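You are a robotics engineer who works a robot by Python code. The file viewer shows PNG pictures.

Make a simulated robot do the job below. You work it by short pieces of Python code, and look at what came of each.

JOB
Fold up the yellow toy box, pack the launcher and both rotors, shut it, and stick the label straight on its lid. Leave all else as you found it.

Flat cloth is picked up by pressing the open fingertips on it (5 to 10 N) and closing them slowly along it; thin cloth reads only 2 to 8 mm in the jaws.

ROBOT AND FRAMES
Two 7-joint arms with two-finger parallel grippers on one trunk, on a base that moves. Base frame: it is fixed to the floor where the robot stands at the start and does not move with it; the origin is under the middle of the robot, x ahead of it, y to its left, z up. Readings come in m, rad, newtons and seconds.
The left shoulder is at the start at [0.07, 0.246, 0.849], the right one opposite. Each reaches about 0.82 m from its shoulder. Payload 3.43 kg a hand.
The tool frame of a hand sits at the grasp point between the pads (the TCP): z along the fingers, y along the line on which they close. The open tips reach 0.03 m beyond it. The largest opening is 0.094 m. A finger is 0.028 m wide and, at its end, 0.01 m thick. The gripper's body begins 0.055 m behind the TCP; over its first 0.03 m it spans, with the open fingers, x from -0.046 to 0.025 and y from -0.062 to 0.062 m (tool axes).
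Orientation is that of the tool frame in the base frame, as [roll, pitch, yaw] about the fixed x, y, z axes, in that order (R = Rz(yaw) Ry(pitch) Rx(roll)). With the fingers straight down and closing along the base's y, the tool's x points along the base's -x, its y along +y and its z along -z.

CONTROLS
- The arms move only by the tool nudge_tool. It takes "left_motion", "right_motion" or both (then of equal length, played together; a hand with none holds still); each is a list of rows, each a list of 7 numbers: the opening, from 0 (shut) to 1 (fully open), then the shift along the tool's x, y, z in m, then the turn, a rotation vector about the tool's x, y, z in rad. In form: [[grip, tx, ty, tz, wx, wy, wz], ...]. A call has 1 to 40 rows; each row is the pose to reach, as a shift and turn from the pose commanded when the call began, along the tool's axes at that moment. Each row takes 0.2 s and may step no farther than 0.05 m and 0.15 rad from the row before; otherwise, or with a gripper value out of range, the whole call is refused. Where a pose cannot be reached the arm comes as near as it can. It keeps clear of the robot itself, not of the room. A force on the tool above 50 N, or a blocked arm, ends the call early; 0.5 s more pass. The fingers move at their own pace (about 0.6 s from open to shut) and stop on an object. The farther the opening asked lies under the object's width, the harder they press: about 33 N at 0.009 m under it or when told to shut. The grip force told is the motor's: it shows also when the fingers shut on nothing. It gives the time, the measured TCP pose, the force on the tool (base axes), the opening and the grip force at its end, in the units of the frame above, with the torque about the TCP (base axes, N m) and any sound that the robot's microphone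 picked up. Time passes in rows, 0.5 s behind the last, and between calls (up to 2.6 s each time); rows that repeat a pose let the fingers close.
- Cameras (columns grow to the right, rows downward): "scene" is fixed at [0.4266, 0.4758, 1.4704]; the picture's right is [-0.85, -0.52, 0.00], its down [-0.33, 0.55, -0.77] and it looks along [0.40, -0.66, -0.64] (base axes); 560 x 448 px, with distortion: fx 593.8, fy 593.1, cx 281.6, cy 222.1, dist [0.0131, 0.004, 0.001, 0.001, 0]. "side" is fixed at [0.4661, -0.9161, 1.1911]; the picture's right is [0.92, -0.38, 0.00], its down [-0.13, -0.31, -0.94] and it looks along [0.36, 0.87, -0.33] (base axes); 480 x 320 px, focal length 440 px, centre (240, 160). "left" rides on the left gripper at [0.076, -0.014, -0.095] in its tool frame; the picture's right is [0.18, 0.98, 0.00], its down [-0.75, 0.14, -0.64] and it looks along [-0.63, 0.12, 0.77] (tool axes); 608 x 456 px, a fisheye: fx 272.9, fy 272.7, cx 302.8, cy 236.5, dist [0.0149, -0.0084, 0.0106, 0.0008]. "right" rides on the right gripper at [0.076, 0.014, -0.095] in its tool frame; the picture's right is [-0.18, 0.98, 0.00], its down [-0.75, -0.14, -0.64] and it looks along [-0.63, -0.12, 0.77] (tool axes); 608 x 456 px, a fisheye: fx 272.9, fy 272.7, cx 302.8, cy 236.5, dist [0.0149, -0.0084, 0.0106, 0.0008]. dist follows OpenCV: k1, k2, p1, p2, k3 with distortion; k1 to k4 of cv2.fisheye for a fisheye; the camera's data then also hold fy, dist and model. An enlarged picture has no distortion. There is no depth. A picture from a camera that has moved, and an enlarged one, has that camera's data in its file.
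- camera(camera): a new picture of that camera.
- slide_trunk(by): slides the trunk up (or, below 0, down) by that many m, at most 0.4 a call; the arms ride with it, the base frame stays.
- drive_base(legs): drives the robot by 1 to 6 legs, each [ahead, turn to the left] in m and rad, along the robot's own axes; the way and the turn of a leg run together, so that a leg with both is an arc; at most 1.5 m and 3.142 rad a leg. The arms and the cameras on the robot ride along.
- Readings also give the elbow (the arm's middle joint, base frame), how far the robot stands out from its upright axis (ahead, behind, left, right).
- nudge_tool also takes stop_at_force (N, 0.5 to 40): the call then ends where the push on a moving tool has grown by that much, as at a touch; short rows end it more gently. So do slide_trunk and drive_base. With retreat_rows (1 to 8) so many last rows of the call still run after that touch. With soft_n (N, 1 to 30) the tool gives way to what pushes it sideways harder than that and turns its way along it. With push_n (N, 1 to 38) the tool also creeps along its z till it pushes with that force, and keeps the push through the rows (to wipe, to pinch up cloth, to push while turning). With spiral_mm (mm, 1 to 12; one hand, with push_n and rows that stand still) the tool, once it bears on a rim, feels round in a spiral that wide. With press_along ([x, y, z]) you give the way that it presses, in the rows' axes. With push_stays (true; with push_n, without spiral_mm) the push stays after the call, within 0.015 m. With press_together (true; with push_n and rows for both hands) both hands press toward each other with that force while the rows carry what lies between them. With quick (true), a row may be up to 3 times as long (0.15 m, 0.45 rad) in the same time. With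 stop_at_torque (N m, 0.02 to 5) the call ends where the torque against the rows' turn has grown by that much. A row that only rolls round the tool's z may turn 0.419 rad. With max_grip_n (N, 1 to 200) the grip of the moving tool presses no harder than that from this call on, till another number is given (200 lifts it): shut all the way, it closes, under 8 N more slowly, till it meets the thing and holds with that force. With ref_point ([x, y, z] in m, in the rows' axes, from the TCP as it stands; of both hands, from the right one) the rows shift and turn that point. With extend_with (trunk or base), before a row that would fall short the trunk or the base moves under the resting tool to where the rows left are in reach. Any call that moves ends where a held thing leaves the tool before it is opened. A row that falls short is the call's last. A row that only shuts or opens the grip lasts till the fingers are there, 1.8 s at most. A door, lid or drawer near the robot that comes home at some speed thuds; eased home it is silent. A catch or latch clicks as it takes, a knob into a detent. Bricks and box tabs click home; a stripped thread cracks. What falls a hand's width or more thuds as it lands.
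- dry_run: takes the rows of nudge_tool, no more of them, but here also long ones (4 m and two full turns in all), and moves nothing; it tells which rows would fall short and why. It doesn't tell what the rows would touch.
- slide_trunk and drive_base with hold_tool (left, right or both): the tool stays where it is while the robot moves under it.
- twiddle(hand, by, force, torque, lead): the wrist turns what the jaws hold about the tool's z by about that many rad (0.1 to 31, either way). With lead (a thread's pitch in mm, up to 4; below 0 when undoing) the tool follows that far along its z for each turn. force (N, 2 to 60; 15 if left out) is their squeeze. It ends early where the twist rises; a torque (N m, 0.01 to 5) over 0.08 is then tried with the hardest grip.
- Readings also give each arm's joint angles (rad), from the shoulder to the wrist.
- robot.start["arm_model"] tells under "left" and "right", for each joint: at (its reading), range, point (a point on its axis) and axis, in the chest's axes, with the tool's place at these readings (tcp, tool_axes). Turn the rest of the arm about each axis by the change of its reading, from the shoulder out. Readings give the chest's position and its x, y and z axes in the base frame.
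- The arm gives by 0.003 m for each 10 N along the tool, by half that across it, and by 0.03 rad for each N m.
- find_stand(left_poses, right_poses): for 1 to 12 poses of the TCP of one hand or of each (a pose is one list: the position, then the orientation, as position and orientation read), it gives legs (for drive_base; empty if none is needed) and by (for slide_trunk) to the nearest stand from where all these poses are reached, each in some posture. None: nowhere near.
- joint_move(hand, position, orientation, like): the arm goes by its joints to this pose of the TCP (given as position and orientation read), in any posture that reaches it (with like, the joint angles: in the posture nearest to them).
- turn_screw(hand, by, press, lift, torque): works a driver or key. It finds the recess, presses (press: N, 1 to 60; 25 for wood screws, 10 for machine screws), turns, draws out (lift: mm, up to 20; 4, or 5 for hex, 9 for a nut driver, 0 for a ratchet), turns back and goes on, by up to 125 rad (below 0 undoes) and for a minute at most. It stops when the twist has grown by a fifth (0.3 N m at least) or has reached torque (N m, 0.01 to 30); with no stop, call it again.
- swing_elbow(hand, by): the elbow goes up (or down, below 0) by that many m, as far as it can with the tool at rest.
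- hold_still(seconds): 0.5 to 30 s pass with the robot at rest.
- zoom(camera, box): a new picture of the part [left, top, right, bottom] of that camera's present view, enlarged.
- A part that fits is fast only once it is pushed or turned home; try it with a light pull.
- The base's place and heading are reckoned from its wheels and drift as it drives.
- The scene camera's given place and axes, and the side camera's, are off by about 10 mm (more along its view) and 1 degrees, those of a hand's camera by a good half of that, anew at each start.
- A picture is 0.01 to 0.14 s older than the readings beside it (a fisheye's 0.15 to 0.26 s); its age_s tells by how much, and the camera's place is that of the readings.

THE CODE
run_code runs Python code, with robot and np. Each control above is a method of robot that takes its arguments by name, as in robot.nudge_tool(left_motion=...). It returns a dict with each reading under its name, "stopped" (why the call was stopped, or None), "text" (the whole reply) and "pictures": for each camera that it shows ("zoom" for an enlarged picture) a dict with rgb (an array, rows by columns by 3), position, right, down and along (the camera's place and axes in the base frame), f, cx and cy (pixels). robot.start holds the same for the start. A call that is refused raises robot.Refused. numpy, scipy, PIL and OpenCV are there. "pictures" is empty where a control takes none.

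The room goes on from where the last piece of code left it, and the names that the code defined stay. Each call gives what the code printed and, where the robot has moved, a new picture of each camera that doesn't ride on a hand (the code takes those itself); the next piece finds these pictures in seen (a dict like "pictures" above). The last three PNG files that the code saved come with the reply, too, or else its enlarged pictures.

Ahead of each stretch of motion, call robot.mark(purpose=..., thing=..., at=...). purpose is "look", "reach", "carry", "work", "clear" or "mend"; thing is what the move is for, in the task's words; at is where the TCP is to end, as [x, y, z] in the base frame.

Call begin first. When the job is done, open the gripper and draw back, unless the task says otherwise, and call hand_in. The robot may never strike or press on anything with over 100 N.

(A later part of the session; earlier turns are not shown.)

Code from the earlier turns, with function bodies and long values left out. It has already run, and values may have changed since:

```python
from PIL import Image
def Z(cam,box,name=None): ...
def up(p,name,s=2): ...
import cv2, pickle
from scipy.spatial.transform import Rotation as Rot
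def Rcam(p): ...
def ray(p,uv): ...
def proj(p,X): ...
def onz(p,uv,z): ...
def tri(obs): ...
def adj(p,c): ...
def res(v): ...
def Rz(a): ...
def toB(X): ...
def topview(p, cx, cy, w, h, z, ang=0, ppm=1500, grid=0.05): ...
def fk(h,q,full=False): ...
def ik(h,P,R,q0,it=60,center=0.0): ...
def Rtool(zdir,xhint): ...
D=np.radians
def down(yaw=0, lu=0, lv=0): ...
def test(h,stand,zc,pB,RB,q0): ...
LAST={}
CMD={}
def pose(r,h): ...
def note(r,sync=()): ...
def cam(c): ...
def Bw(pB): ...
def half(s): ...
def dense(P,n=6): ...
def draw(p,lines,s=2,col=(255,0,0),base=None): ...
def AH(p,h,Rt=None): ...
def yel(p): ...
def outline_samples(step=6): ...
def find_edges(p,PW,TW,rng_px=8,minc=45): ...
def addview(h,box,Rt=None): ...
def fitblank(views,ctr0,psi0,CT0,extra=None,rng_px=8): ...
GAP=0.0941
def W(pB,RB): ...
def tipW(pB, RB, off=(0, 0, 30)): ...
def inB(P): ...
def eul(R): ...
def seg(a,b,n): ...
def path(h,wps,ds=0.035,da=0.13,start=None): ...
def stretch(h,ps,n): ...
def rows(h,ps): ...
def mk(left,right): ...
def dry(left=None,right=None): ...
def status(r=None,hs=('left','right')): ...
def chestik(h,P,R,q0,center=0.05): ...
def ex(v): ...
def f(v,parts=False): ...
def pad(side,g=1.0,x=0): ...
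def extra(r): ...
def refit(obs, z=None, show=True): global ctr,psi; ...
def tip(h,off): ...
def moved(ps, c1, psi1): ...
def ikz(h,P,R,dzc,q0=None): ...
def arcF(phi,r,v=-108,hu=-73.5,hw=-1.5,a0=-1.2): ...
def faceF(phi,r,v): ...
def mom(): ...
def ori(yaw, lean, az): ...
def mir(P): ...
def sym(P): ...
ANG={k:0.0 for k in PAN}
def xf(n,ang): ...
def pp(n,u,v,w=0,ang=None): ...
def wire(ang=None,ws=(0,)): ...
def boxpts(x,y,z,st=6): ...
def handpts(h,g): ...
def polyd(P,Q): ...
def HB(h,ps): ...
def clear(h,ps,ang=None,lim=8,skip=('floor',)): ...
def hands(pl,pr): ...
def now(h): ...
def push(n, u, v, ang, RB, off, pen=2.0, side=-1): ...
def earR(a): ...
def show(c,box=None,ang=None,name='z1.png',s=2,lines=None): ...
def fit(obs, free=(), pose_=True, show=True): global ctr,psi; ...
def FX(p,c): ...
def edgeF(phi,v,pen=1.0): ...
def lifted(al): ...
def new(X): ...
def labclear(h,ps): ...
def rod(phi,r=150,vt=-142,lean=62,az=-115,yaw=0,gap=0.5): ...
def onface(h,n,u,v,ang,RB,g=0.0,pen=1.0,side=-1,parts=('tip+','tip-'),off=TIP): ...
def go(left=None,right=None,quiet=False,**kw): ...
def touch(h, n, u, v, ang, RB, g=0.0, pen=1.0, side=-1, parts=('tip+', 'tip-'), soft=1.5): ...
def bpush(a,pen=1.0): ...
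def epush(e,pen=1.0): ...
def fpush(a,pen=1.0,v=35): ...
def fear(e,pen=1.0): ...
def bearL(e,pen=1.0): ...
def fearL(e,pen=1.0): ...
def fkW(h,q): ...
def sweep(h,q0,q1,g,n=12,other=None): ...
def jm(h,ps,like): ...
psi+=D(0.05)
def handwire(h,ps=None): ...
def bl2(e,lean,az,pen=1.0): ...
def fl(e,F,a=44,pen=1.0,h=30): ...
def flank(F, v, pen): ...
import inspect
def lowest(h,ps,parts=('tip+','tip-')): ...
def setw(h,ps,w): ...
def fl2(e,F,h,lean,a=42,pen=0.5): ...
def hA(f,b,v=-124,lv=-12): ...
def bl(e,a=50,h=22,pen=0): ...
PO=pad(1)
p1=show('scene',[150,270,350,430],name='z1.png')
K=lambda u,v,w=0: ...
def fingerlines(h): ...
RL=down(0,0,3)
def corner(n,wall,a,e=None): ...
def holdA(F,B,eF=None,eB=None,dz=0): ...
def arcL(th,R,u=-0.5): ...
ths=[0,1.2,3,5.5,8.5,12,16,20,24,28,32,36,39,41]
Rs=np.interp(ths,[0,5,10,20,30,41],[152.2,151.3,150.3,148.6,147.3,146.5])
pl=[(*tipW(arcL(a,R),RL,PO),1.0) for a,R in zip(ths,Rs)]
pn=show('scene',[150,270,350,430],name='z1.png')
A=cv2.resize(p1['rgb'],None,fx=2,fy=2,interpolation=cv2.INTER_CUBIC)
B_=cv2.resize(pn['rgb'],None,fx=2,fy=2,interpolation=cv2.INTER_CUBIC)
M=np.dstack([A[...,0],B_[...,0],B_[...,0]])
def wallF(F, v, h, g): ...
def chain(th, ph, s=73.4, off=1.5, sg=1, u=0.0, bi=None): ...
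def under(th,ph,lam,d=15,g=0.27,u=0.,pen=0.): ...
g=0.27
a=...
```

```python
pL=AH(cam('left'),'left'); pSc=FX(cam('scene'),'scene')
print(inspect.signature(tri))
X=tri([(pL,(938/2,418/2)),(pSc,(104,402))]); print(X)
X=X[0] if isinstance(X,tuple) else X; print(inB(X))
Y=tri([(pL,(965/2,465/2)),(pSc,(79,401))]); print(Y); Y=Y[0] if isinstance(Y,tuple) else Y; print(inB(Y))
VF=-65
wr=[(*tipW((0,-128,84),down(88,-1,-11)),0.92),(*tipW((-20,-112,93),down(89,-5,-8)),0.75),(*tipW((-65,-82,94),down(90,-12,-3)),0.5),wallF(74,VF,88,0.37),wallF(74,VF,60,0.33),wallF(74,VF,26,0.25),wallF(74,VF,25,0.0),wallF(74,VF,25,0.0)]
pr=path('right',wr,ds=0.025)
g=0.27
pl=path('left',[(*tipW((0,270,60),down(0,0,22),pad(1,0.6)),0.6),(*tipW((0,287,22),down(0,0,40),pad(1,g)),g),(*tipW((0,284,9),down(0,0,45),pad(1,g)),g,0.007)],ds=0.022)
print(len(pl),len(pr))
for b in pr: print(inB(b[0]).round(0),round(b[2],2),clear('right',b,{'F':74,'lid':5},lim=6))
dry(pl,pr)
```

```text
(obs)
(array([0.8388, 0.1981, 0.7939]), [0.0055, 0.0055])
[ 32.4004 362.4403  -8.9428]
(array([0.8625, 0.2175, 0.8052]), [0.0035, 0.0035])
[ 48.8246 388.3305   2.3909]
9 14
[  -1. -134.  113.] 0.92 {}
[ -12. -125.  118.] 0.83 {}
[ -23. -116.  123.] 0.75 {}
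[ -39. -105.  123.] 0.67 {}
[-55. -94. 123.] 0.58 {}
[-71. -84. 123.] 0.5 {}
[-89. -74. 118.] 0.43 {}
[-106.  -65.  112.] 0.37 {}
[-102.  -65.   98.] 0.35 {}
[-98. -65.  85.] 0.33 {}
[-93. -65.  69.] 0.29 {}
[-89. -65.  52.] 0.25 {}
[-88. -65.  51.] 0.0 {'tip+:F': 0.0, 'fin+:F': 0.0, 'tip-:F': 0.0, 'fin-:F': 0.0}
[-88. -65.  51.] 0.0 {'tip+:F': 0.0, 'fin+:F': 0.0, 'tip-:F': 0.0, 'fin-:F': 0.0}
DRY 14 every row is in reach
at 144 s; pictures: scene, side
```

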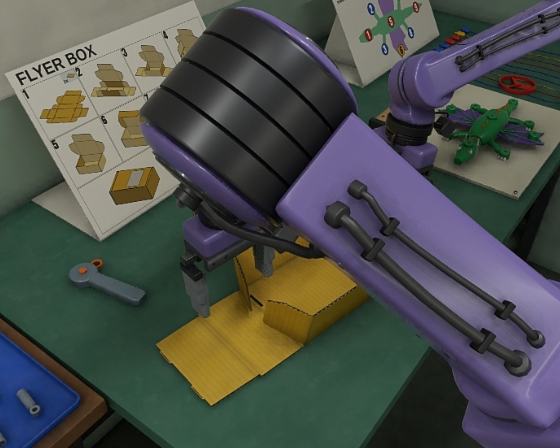

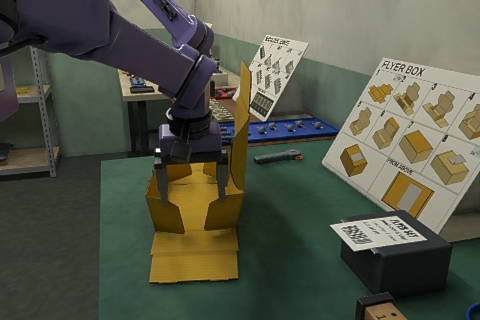

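```python
robot.mark(purpose='mend',thing='yellow toy box: pinch the front wall to tip the box, as the side panel would not lift by its edge',at=pr[-1][0].tolist())
r=go(pl,pr)
ANG.update(F=74)
print(tip('left',pad(1,g)))
p2=show('side',[91,115,291,281],name='z2.png'); p4=show('left',name='z3.png'); p3=show('right',name='z1.png')
```

```text
l tcp [  0.8 295.2  39.7] err [ 0.8 -1.   0.5] 0.004 F [ 0.  -0.1  0.5] T [-0.01 -0.01 -0.02] gap 0.0249 0.2 q [ 1.8  1.   0.7  1.4 -0.  -1.2 -0. ]
 r tcp [-91.  -64.   59.5] err [-2.5  1.   8.1] 0.015 F [-7.4 -3.3 28.1] T [-0.06 -0.21 -0.04] gap 0.0071 32.9 q [ 2.   0.3  0.9  2.1 -1.5 -1.1  0.7]
[  0.829  282.9177   9.5187]
at 147 s; pictures: scene, side, z2.png, z3.png, z1.png
```

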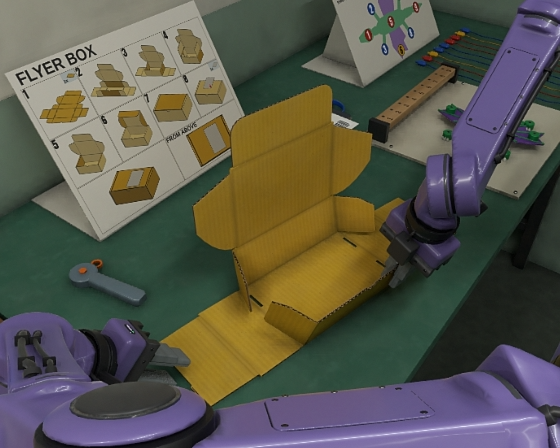

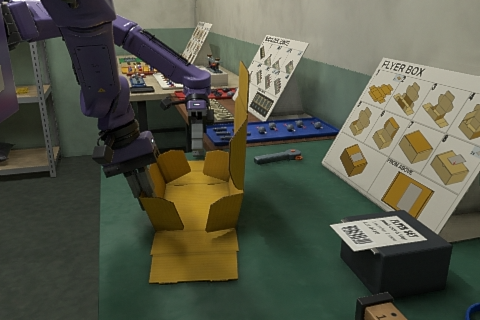

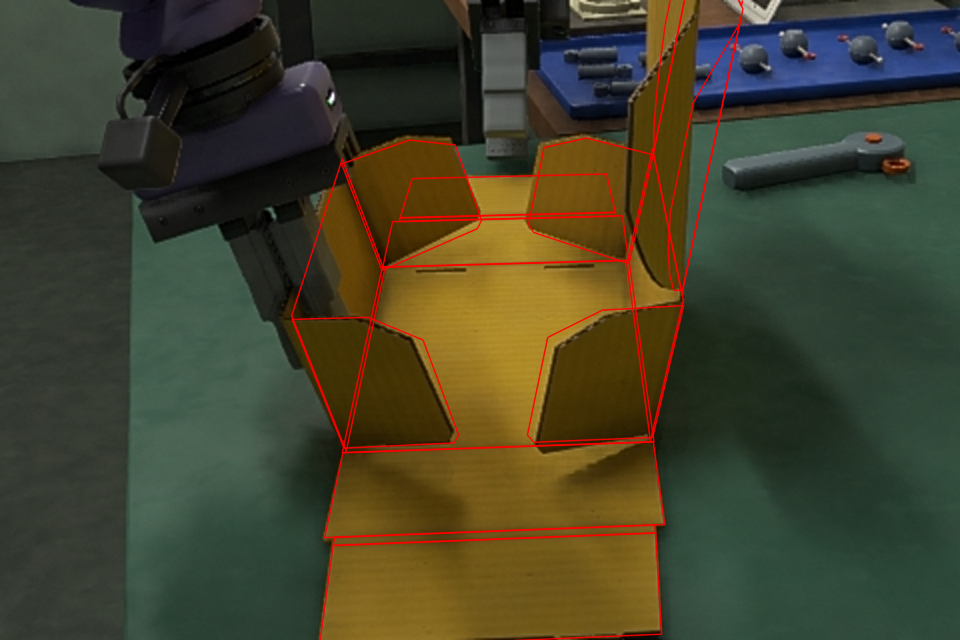

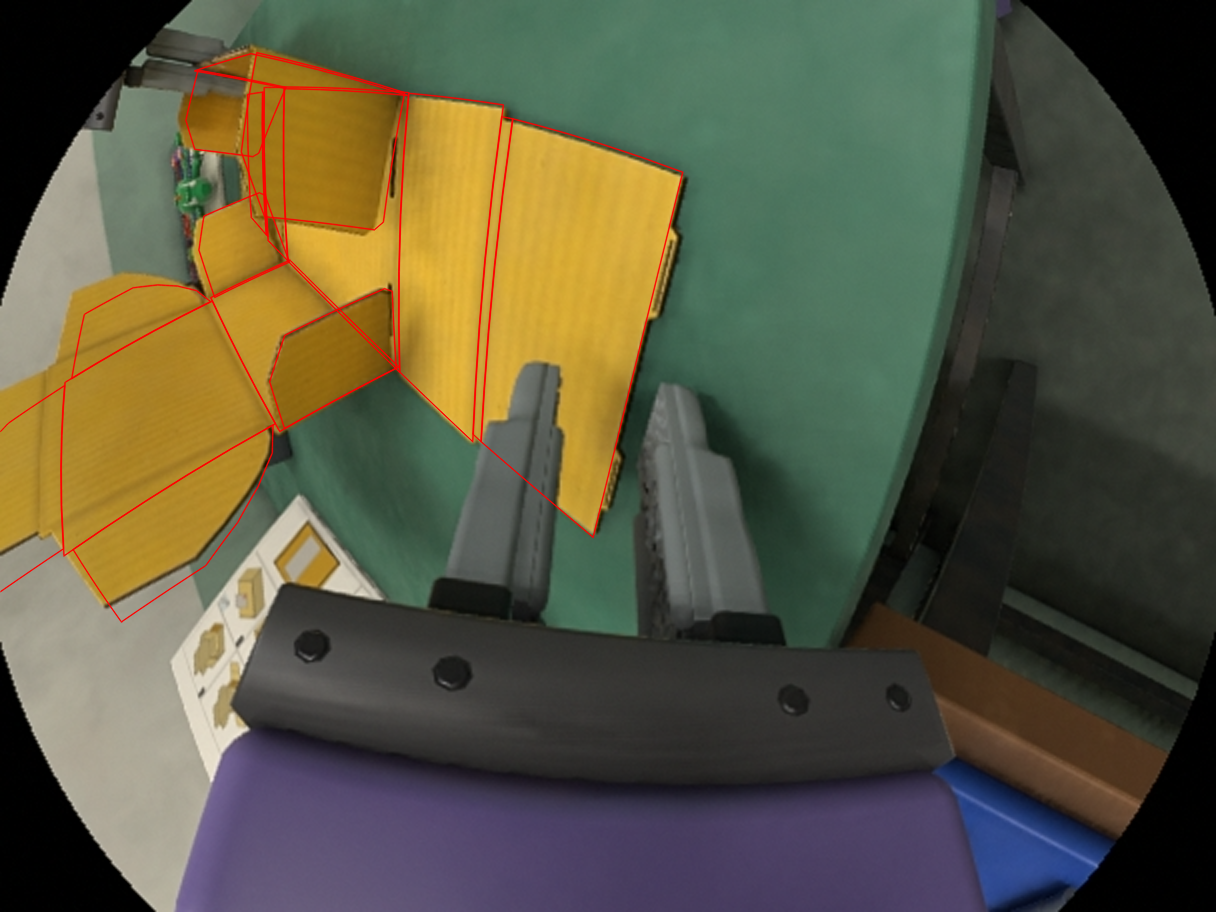

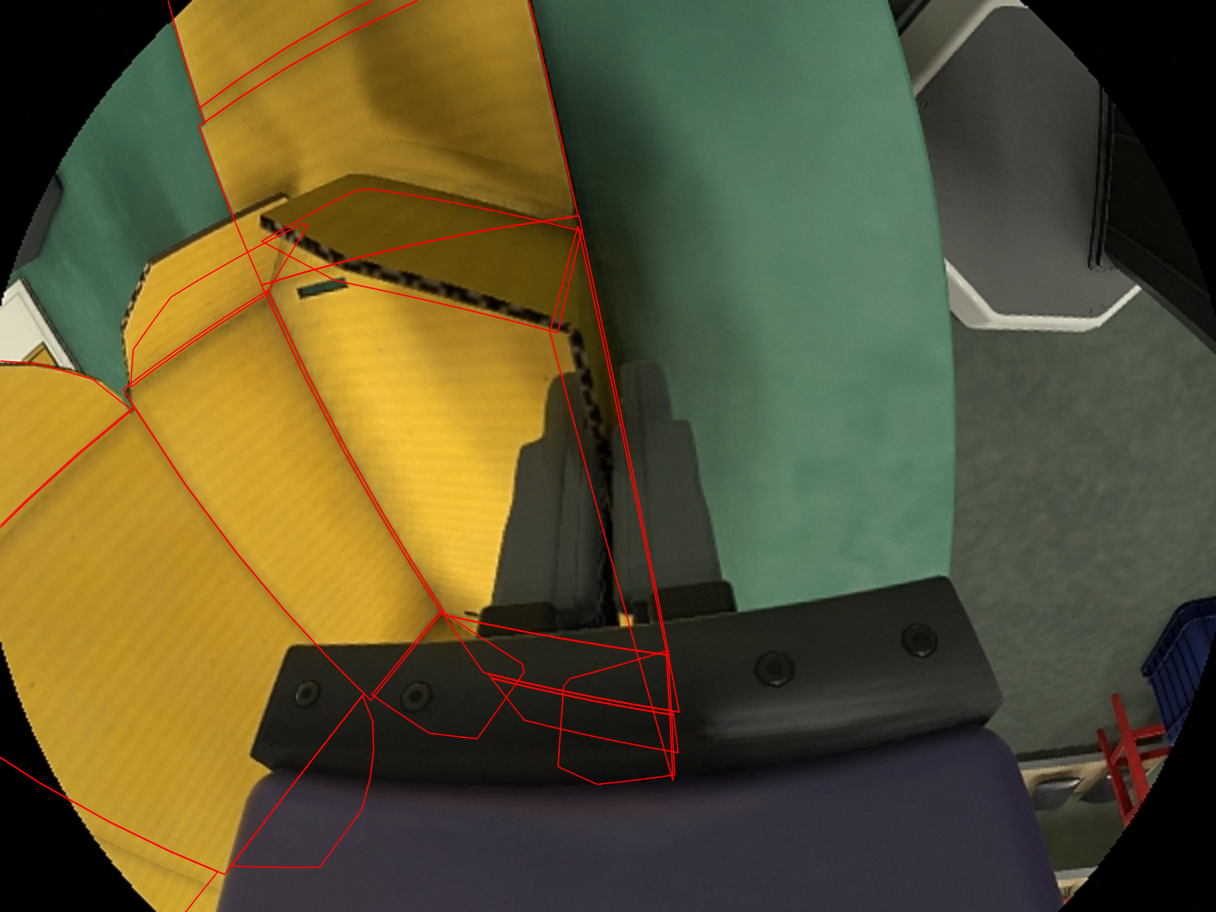

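```python
ANG.update(F=72,eFR=60,eBR=57,lid=10)
P0,R0,_=now('right'); PW0=(P0.copy(),CMD['right'][1].copy())
def rolled(ps,rho,v0,dz=0,g=0.0):
    Rr=Rz(psi)@Rot.from_rotvec([D(rho),0,0]).as_matrix()@Rz(psi).T; c=Bw((0,v0,-3))
    return (c+Rr@(ps[0]-c)+[0,0,dz/1000],Rr@ps[1],g)
pr=[rolled(PW0,a,-190) for a in(0,1.3,2.6,3.6,4.0)]
robot.mark(purpose='work',thing='yellow toy box: tip it to raise the left side panel',at=pr[-1][0].tolist())
r=go(None,pr)
Rr=lambda rho,v0:(lambda L:(L-Bw((0,v0,-3)))@(Rz(psi)@Rot.from_rotvec([D(rho),0,0]).as_matrix()@Rz(psi).T).T+Bw((0,v0,-3)))
ls=[Rr(4.0,-190)(L) for L in wire()]
p4=show('left',name='z3.png',lines=ls); p1=show('scene',[110,260,330,436],name='z1.png',lines=ls)
```

```text
l tcp [  1.6 295.2  39.1] err [ 1.6 -1.  -0.1] 0.005 F [-0.2  0.  -0.7] T [ 0.01  0.   -0.01] gap 0.0249 0.1 q [ 1.8  1.   0.7  1.4 -0.  -1.2 -0. ]
 r tcp [-90.3 -67.8  66.7] err [ 0.6  0.9 -1.4] 0.008 F [ 0.3 -0.1 -0.5] T [-0.1  -0.    0.02] gap 0.0071 33.4 q [ 2.1  0.3  0.9  2.2 -1.5 -1.1  0.7]
at 149 s; pictures: scene, side, z3.png, z1.png
```

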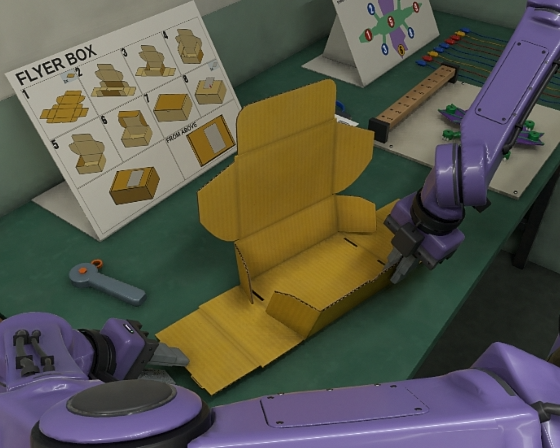

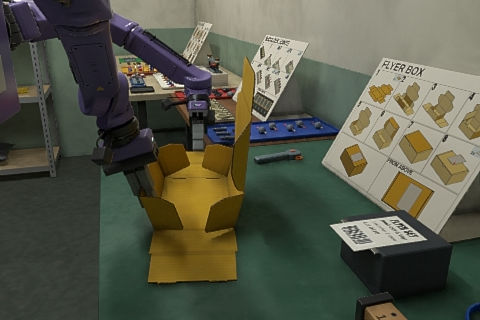

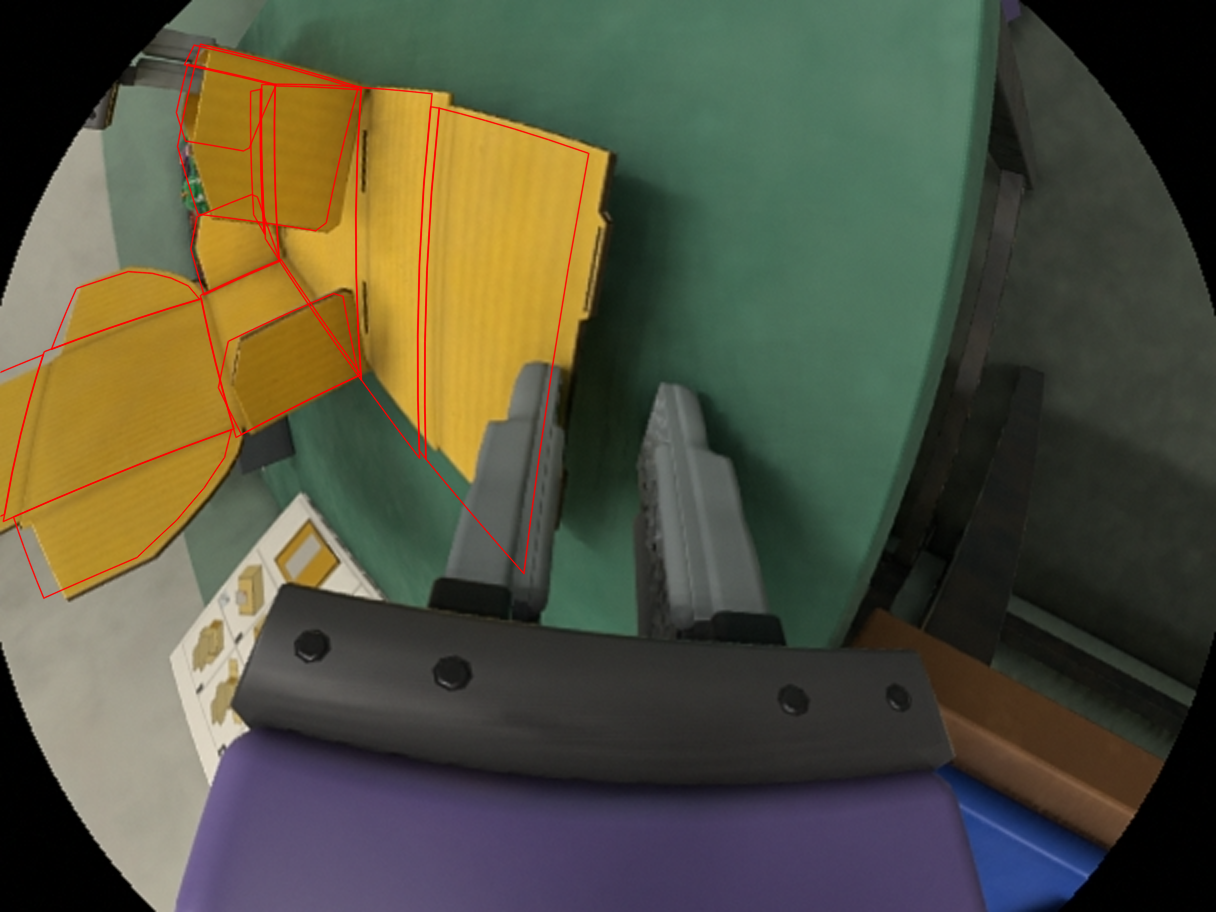

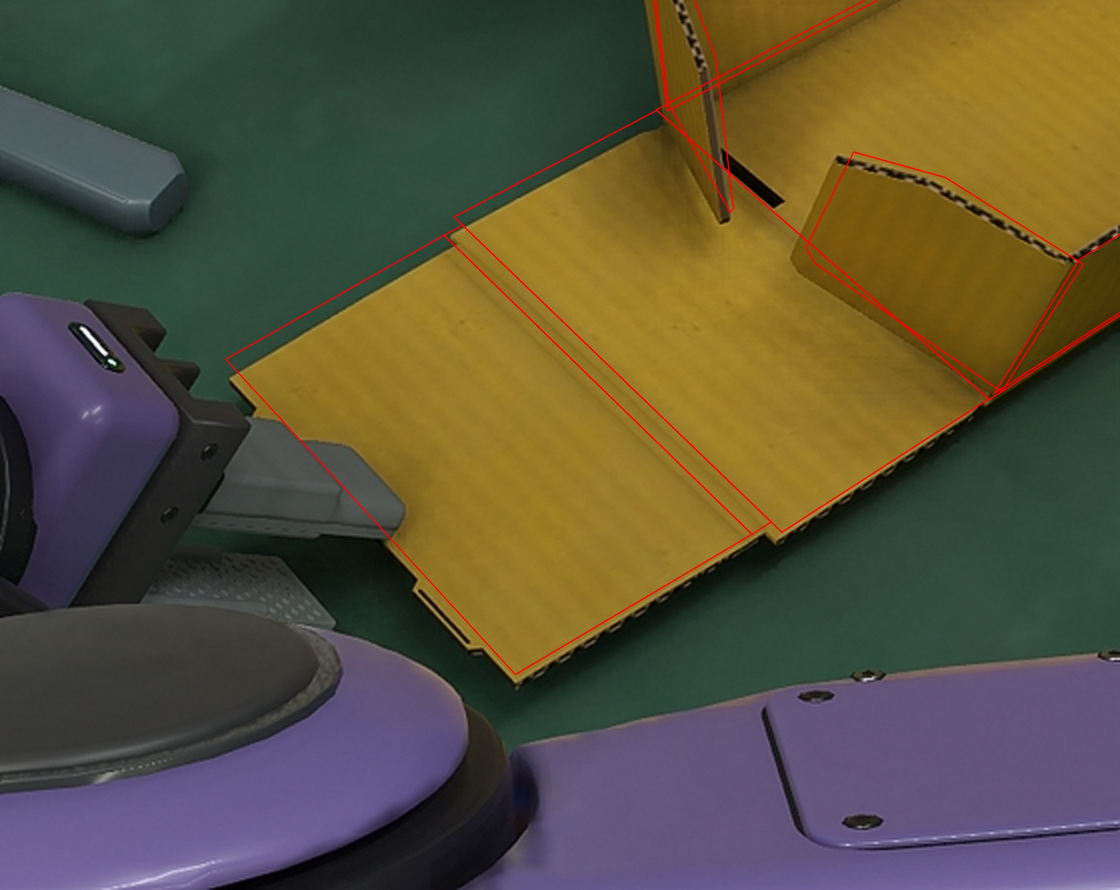

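```python
R45=down(0,0,45)
pl=[(*tipW(p,R45,pad(1,g)),g) for p in((0,272,10),(0,262,9.5),(0,256,9),(0,255,9),(0,255,9),(0,255,9),(0,255,9),(0,255,9))]
pr=[rolled(PW0,a,-190,dz) for a,dz in((4,0),(4,0),(3.4,0),(2.2,0),(1,0),(0,-1),(0,-3),(0,-4))]
robot.mark(purpose='work',thing='yellow toy box: raise the left side wall from below',at=pl[-1][0].tolist())
r=go(pl,pr)
ANG.update(oL=8)
p4=show('left',name='z3.png'); p1=show('scene',[110,260,330,436],name='z1.png')
```

```text
l tcp [  0.5 265.8  39.6] err [ 0.5 -1.4  0.4] 0.004 F [-0.1  0.3 -1. ] T [-0.01 -0.    0.05] gap 0.0248 0.6 q [ 1.8  1.   0.7  1.5 -0.  -1.1 -0. ]
 r tcp [-92.5 -63.6  59.9] err [-1.5  0.4  4.4] 0.008 F [-2.5 -1.8 15. ] T [-0.24 -0.15 -0.08] gap 0.0071 32.9 q [ 2.   0.3  0.9  2.1 -1.5 -1.1  0.7]
at 151 s; pictures: scene, side, z3.png, z1.png
```

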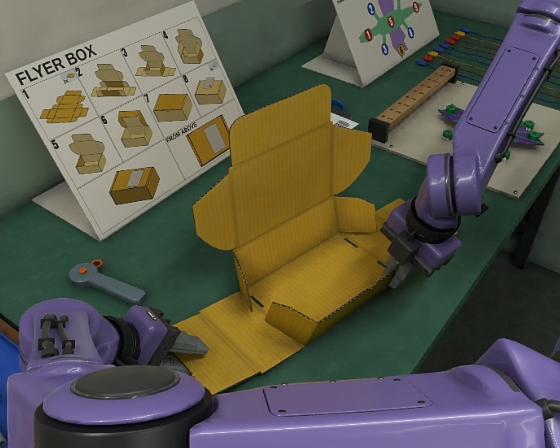

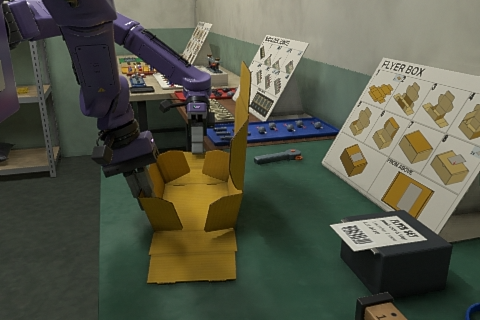

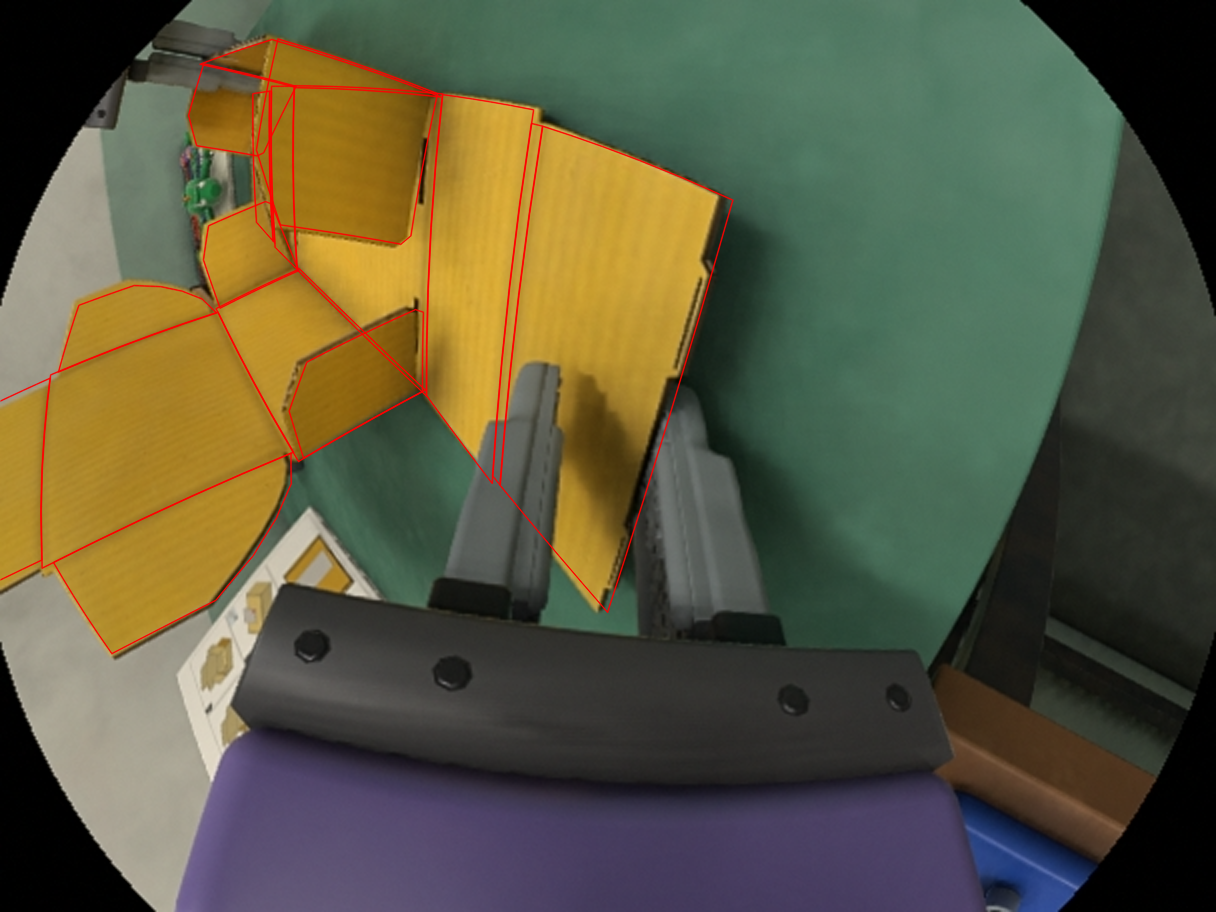

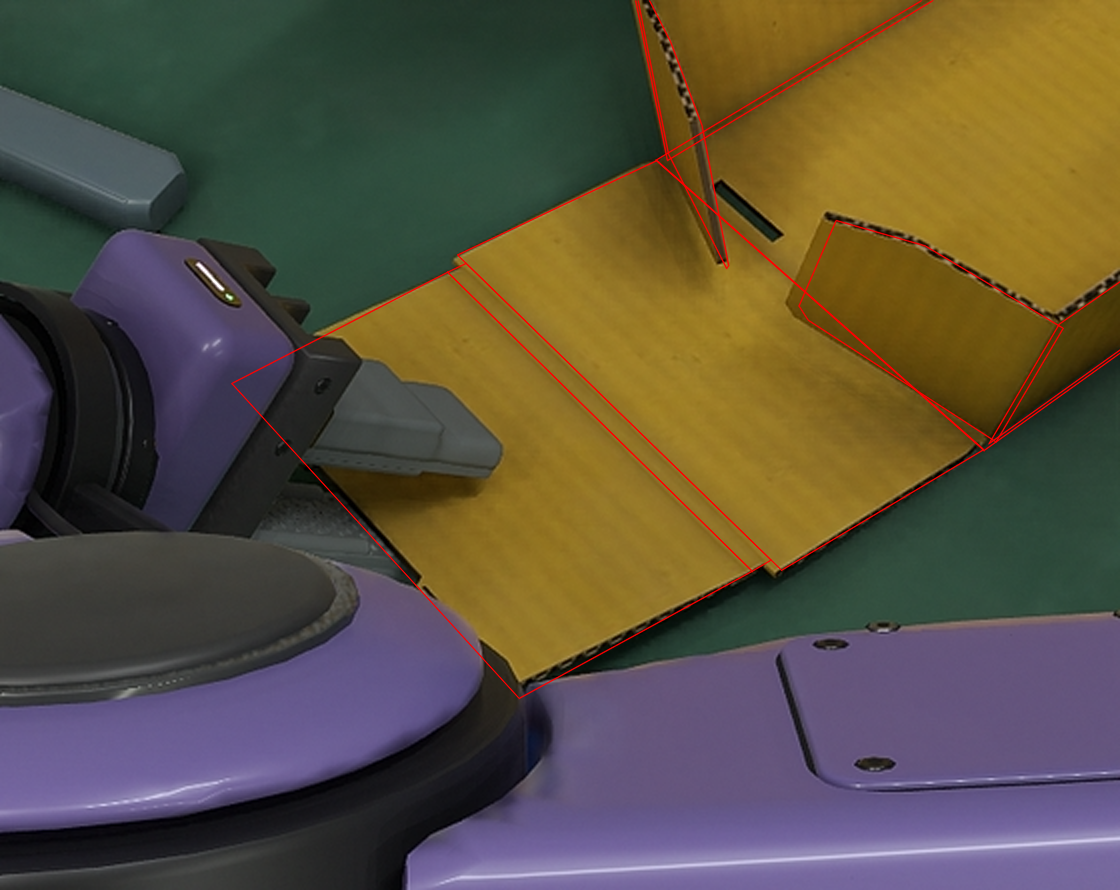

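```python
ths=[11,15,20,26,32,38,43,48,53,58,62]
lams=np.interp(ths,[8,25,45,62],[45,42,34,22]); phs=np.interp(ths,[8,30,45],[3,5,7])
pl=[under(a,p,l,d=16) for a,p,l in zip(ths,phs,lams)]
dry(pl)
r=go(pl)
ANG.update(oL=62,bL=6,eFL=78,eBL=78)
p4=show('left',name='z3.png'); p2=show('side',[91,55,331,235],name='z2.png')
```

```text
DRY 11 every row is in reach
 l tcp [  1.6 169.  156.8] err [ 1.6 -1.3  1.2] 0.006 F [-0.1  0.5 -0.4] T [-0.01 -0.03  0.  ] gap 0.0248 0.1 q [ 2.3  0.7  0.6  1.8 -0.4 -1.   0.7]
 r tcp [-92.4 -63.4  59.8] err [-1.5  0.7  4.3] 0.009 F [-2.7 -2.  14.3] T [-0.05 -0.15 -0.09] gap 0.0071 33.0 q [ 2.   0.3  0.9  2.2 -1.5 -1.1  0.7]
at 154 s; pictures: scene, side, z3.png, z2.png
```

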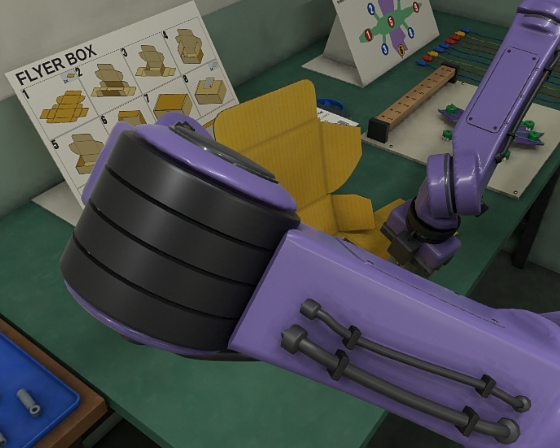

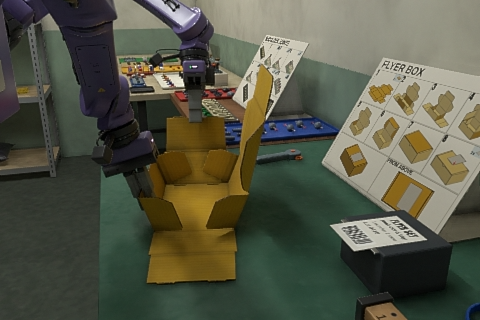

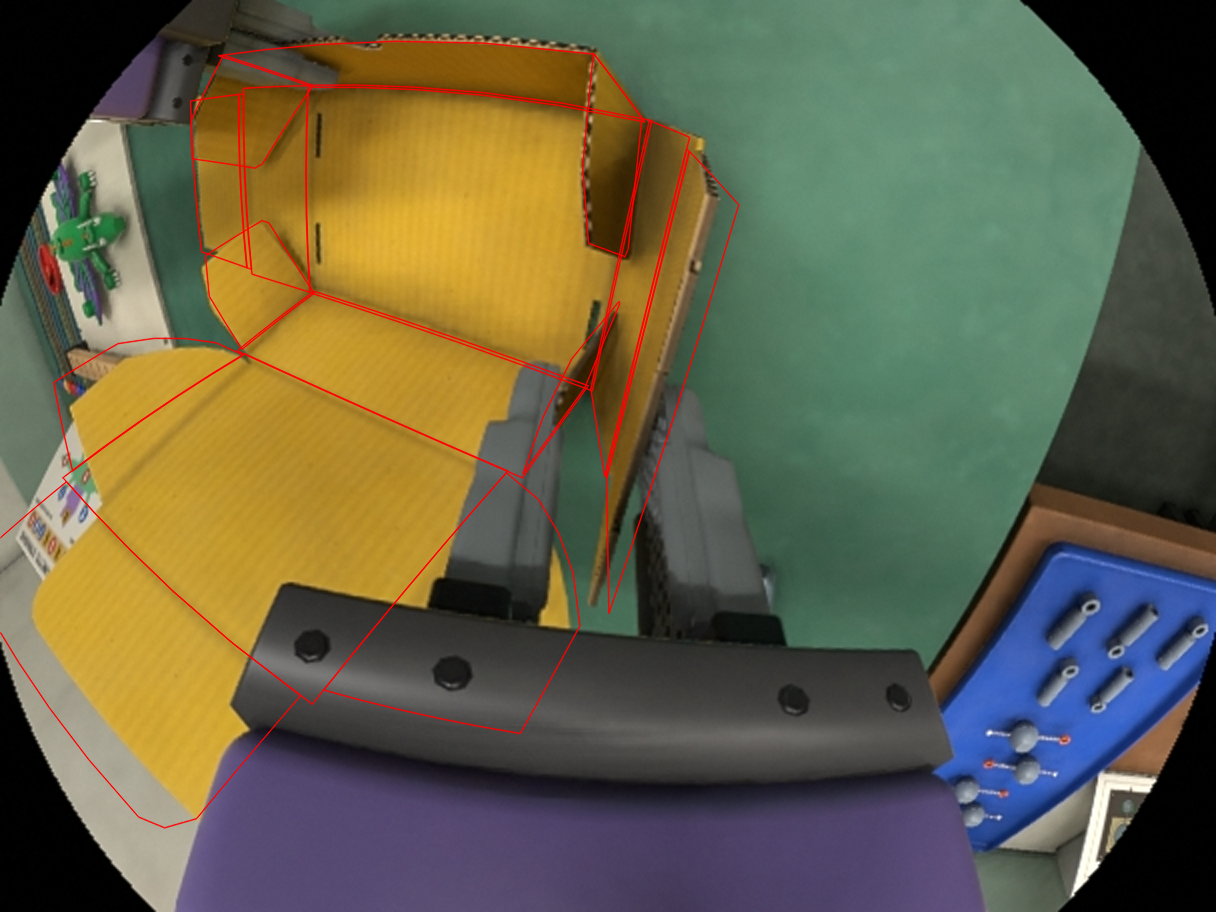

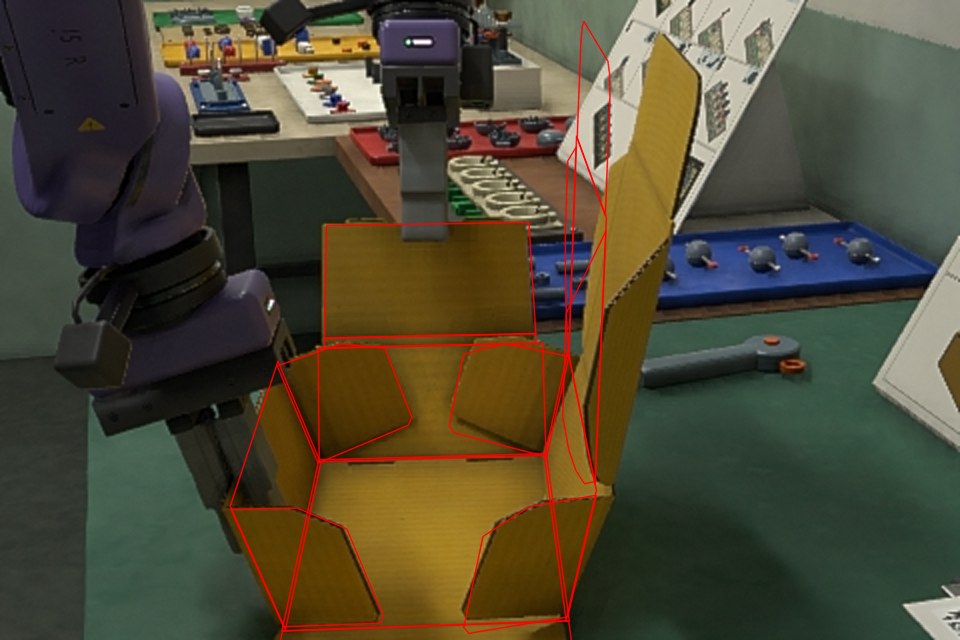

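```python
fit([(p4,'iL',K(-66,265.9),(706,192)),(p4,'oL',K(-73,186),(694,136)),(p4,'iL',K(66,265.9),(590,603)),(p2,'B',K(147.6,-108.7,-1.5),(612,491)),(p2,'tuck',K(357,76,-1.5),(661,35))],['oL','bL','B','lid'],pose_=False)
def pinchI(th,ph,g,s=57,u=0.,dz=0):
    c=chain(th,ph,s=s,off=0,u=u); return (*tipW(c+[0,0,dz],down(0,0,90-th-ph)),g)
pl=[under(a,p,l,d=16) for a,p,l in((66,11,15),(72,12,8),(78,13,1),(83,14,-6),(87,15,-11),(89.5,16,-15))]
g2=0.27
# close with the outer pad staying on the wall
def pinchO(th,ph,g,dz=0):
    return (*tipW(chain(th,ph,s=57.4)+[0,0,dz],down(0,0,90-th-ph),pad(1,g)),g)
seq=[0.19,0.11,0.035,0.035,0.035]; gg=[0.27,0.19,0.11,0.0,0.0]
pl+=[pinchO(89.5,16,a)[:2]+(b,) for a,b in zip(seq,gg)]
pl+=[pinchO(89.5,16,0.035,-1.5)[:2]+(0.0,)]
print([hands(a,now('right')) for a in pl],clear('left',pl[-1],{'oL':89.5,'bL':16,'B':88,'lid':10},lim=10))
dry(pl)
```

```text
shift [-0. -0.  0.] turn 0.0 {'oL': 60.6, 'bL': 13.6, 'B': 73.1, 'lid': 4.7} res(mm) [-0.6  2.1  0.5  1.5 -0.7  3.6 -0.2  1.5  0.4 -1.8]
[155.2, 132.0, 103.2, 77.7, 56.4, 42.0, 44.0, 47.0, 49.9, 49.9, 49.9, 49.8] {'block:tuck': 0.0, 'wrist:tuck': 5.3, 'tip+:iL': 0.0, 'fin+:iL': 4.6, 'tip-:iL': 0.0, 'fin-:iL': 4.6}
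DRY 12 every row is in reach
at 154 s; pictures: scene, side
```

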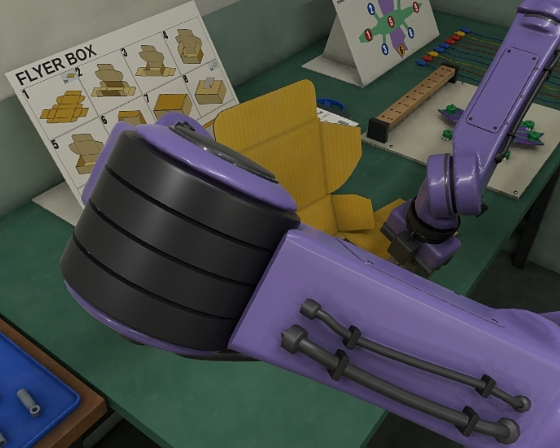

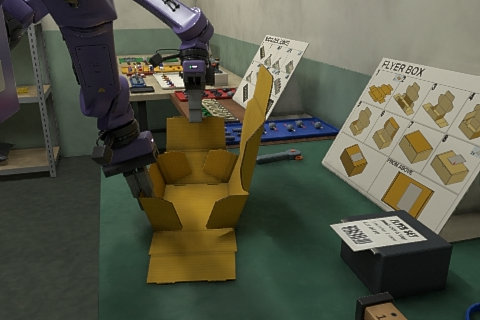

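```python
r=go(pl)
ANG.update(oL=89.5,bL=16,eFL=90,eBL=90)
p4=show('left',name='z3.png'); p2=show('side',[91,75,331,255],name='z2.png'); p3=show('right',name='z1.png')
```

```text
l tcp [  0.1  85.8 164.4] err [ 0.1 -1.6  3. ] 0.005 F [1.7 1.3 3. ] T [ 0.15  0.05 -0.04] gap 0.0019 32.5 q [ 2.4 -0.   0.6  1.7 -0.3 -1.3  1.2]
 r tcp [-92.4 -63.4  59.7] err [-1.5  0.7  4.2] 0.009 F [-1.3 -1.1 12.6] T [-0.15 -0.11 -0.12] gap 0.0071 32.8 q [ 2.   0.3  0.9  2.2 -1.5 -1.1  0.7]
at 157 s; pictures: scene, side, z3.png, z2.png, z1.png
```

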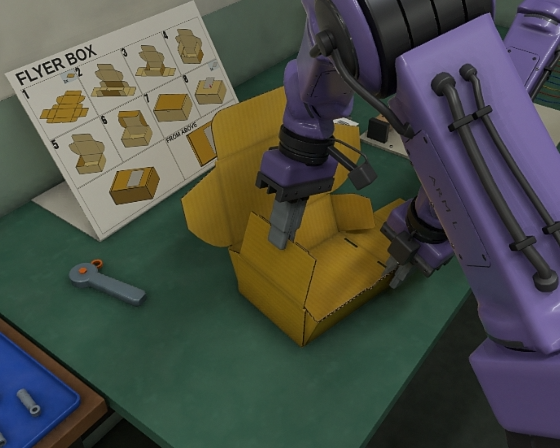

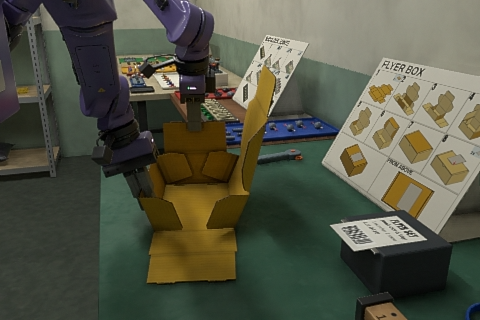

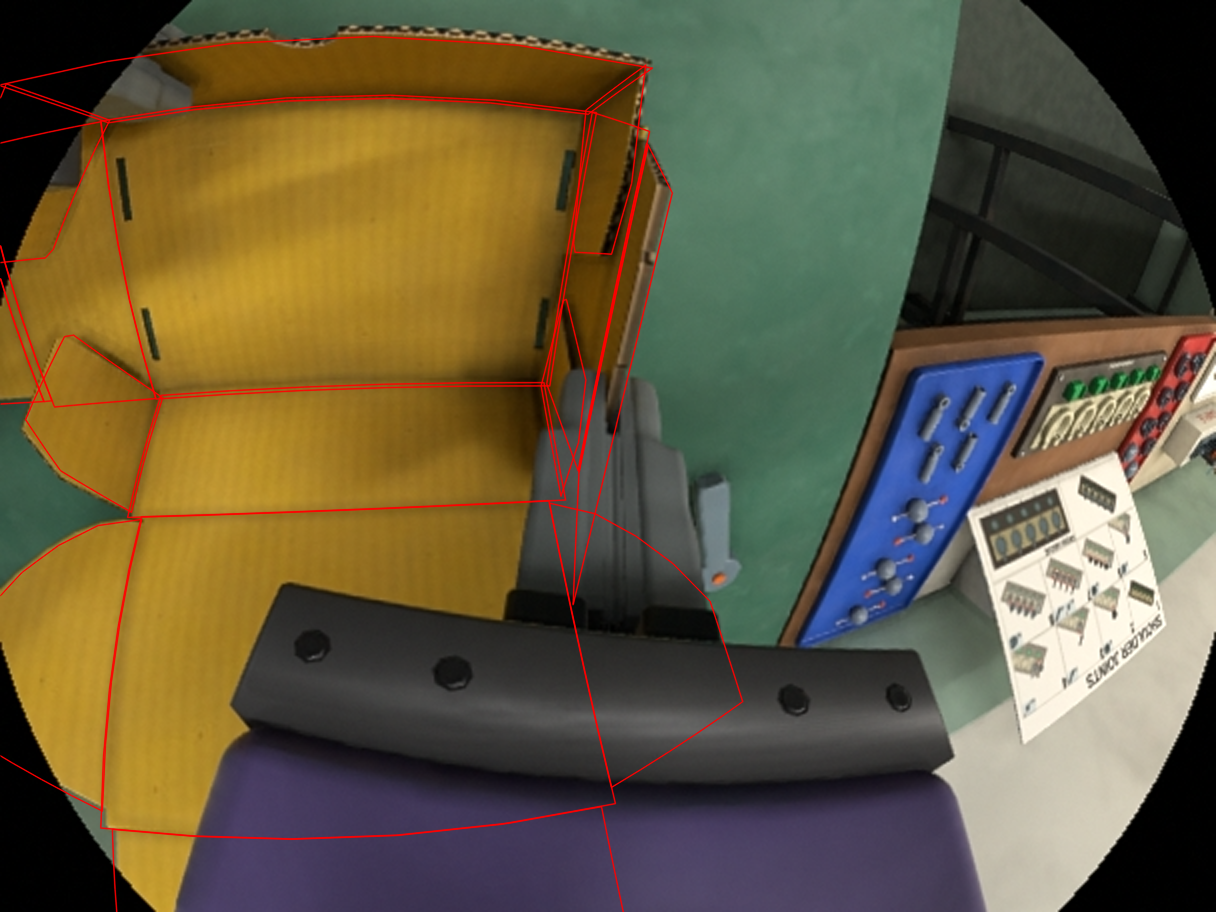

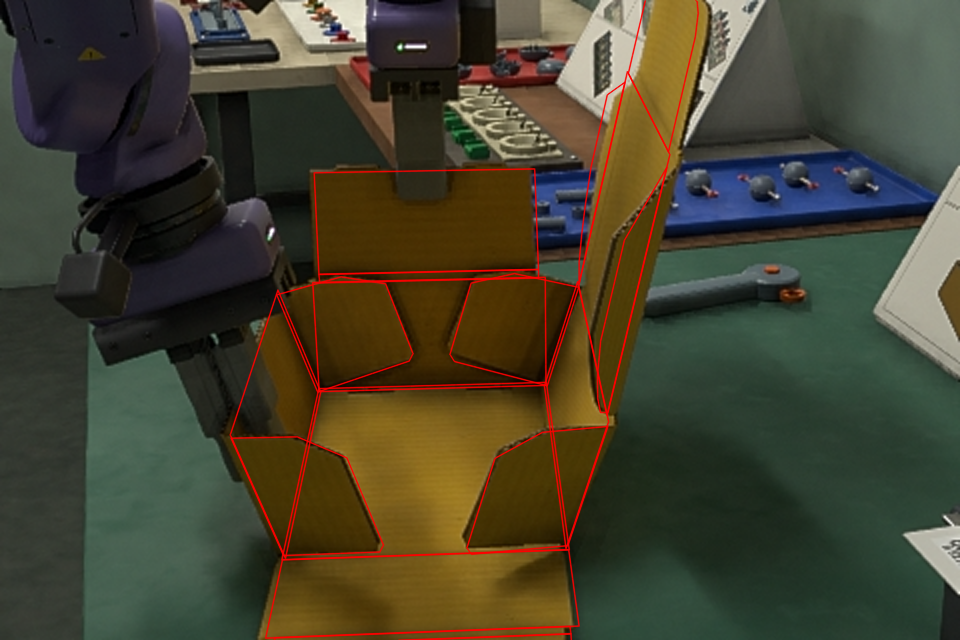

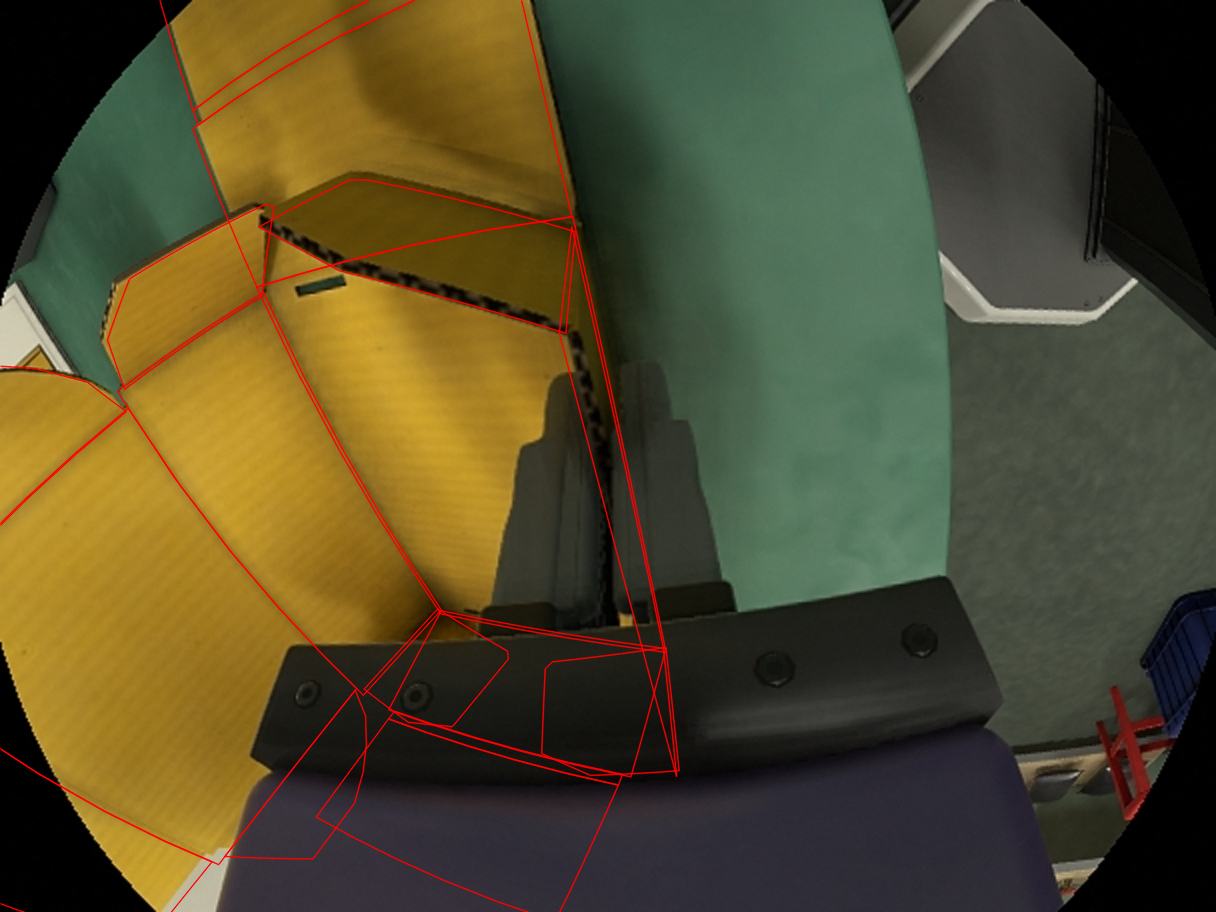

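```python
def hA2(f,b,lv=-12):
    f=np.array(f,float);b=np.array(b,float); d=b-f; g=(np.linalg.norm(d)-10)/(GAP*1000)
    R=Rz(np.arctan2(d[1],d[0]))@Rot.from_rotvec([0,-np.arctan2(d[2],np.hypot(d[0],d[1])),0]).as_matrix()@down(90,0,lv)
    return (*tipW((f+b)/2,R),float(min(1,g)))
a0=(*now('right')[:2],0.3)
wr=[(CMD['right'][0]+[0,0,0.003],CMD['right'][1],0.3),wallF(73,VF,50,0.33),wallF(73,VF,88,0.4),(*tipW((-70,-85,97),down(90,-11,-4)),0.6),(*tipW((-30,-118,96),down(90,-4,-10)),0.9),hA2((-61,-129,90),(43,-129,93))+(0.012,),hA2((-62,-130,85),(42,-130,89))+(0.004,)]
pr=path('right',wr,ds=0.025)
print([hands(now('left'),b) for b in pr]); print([clear('right',b,lim=6) for b in pr[2:]])
dry(None,pr)
robot.mark(purpose='reach',thing='yellow toy box: right ears, to stand the long walls upright',at=pr[-1][0].tolist())
r=go(None,pr)
p4=show('left',name='z3.png'); p2=show('side',[111,135,271,241],name='z2.png'); p3=show('right',name='z1.png')
```

```text
[47.6, 51.1, 50.8, 51.4, 56.1, 67.2, 68.1, 74.6, 84.9, 90.0, 95.4, 101.0, 102.4, 103.5]
[{}, {}, {}, {}, {}, {}, {}, {}, {}, {}, {}, {}]
DRY 14 every row is in reach
 l tcp [  0.3  85.5 164.9] err [ 0.3 -1.9  3.5] 0.005 F [-0.6  1.2  4.5] T [ 0.14 -0.04  0.02] gap 0.0019 33.0 q [ 2.4 -0.   0.6  1.7 -0.3 -1.3  1.2]
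 r tcp [ -13.  -135.5  116.7] err [-1.8  0.7  0.4] 0.008 F [-0.7  0.5 -0.9] T [-0.01  0.02 -0.02] gap 0.094 0.1 q [ 2.   0.7  1.   2.  -1.  -1.1 -0.1]
at 160 s; pictures: scene, side, z3.png, z2.png, z1.png
```

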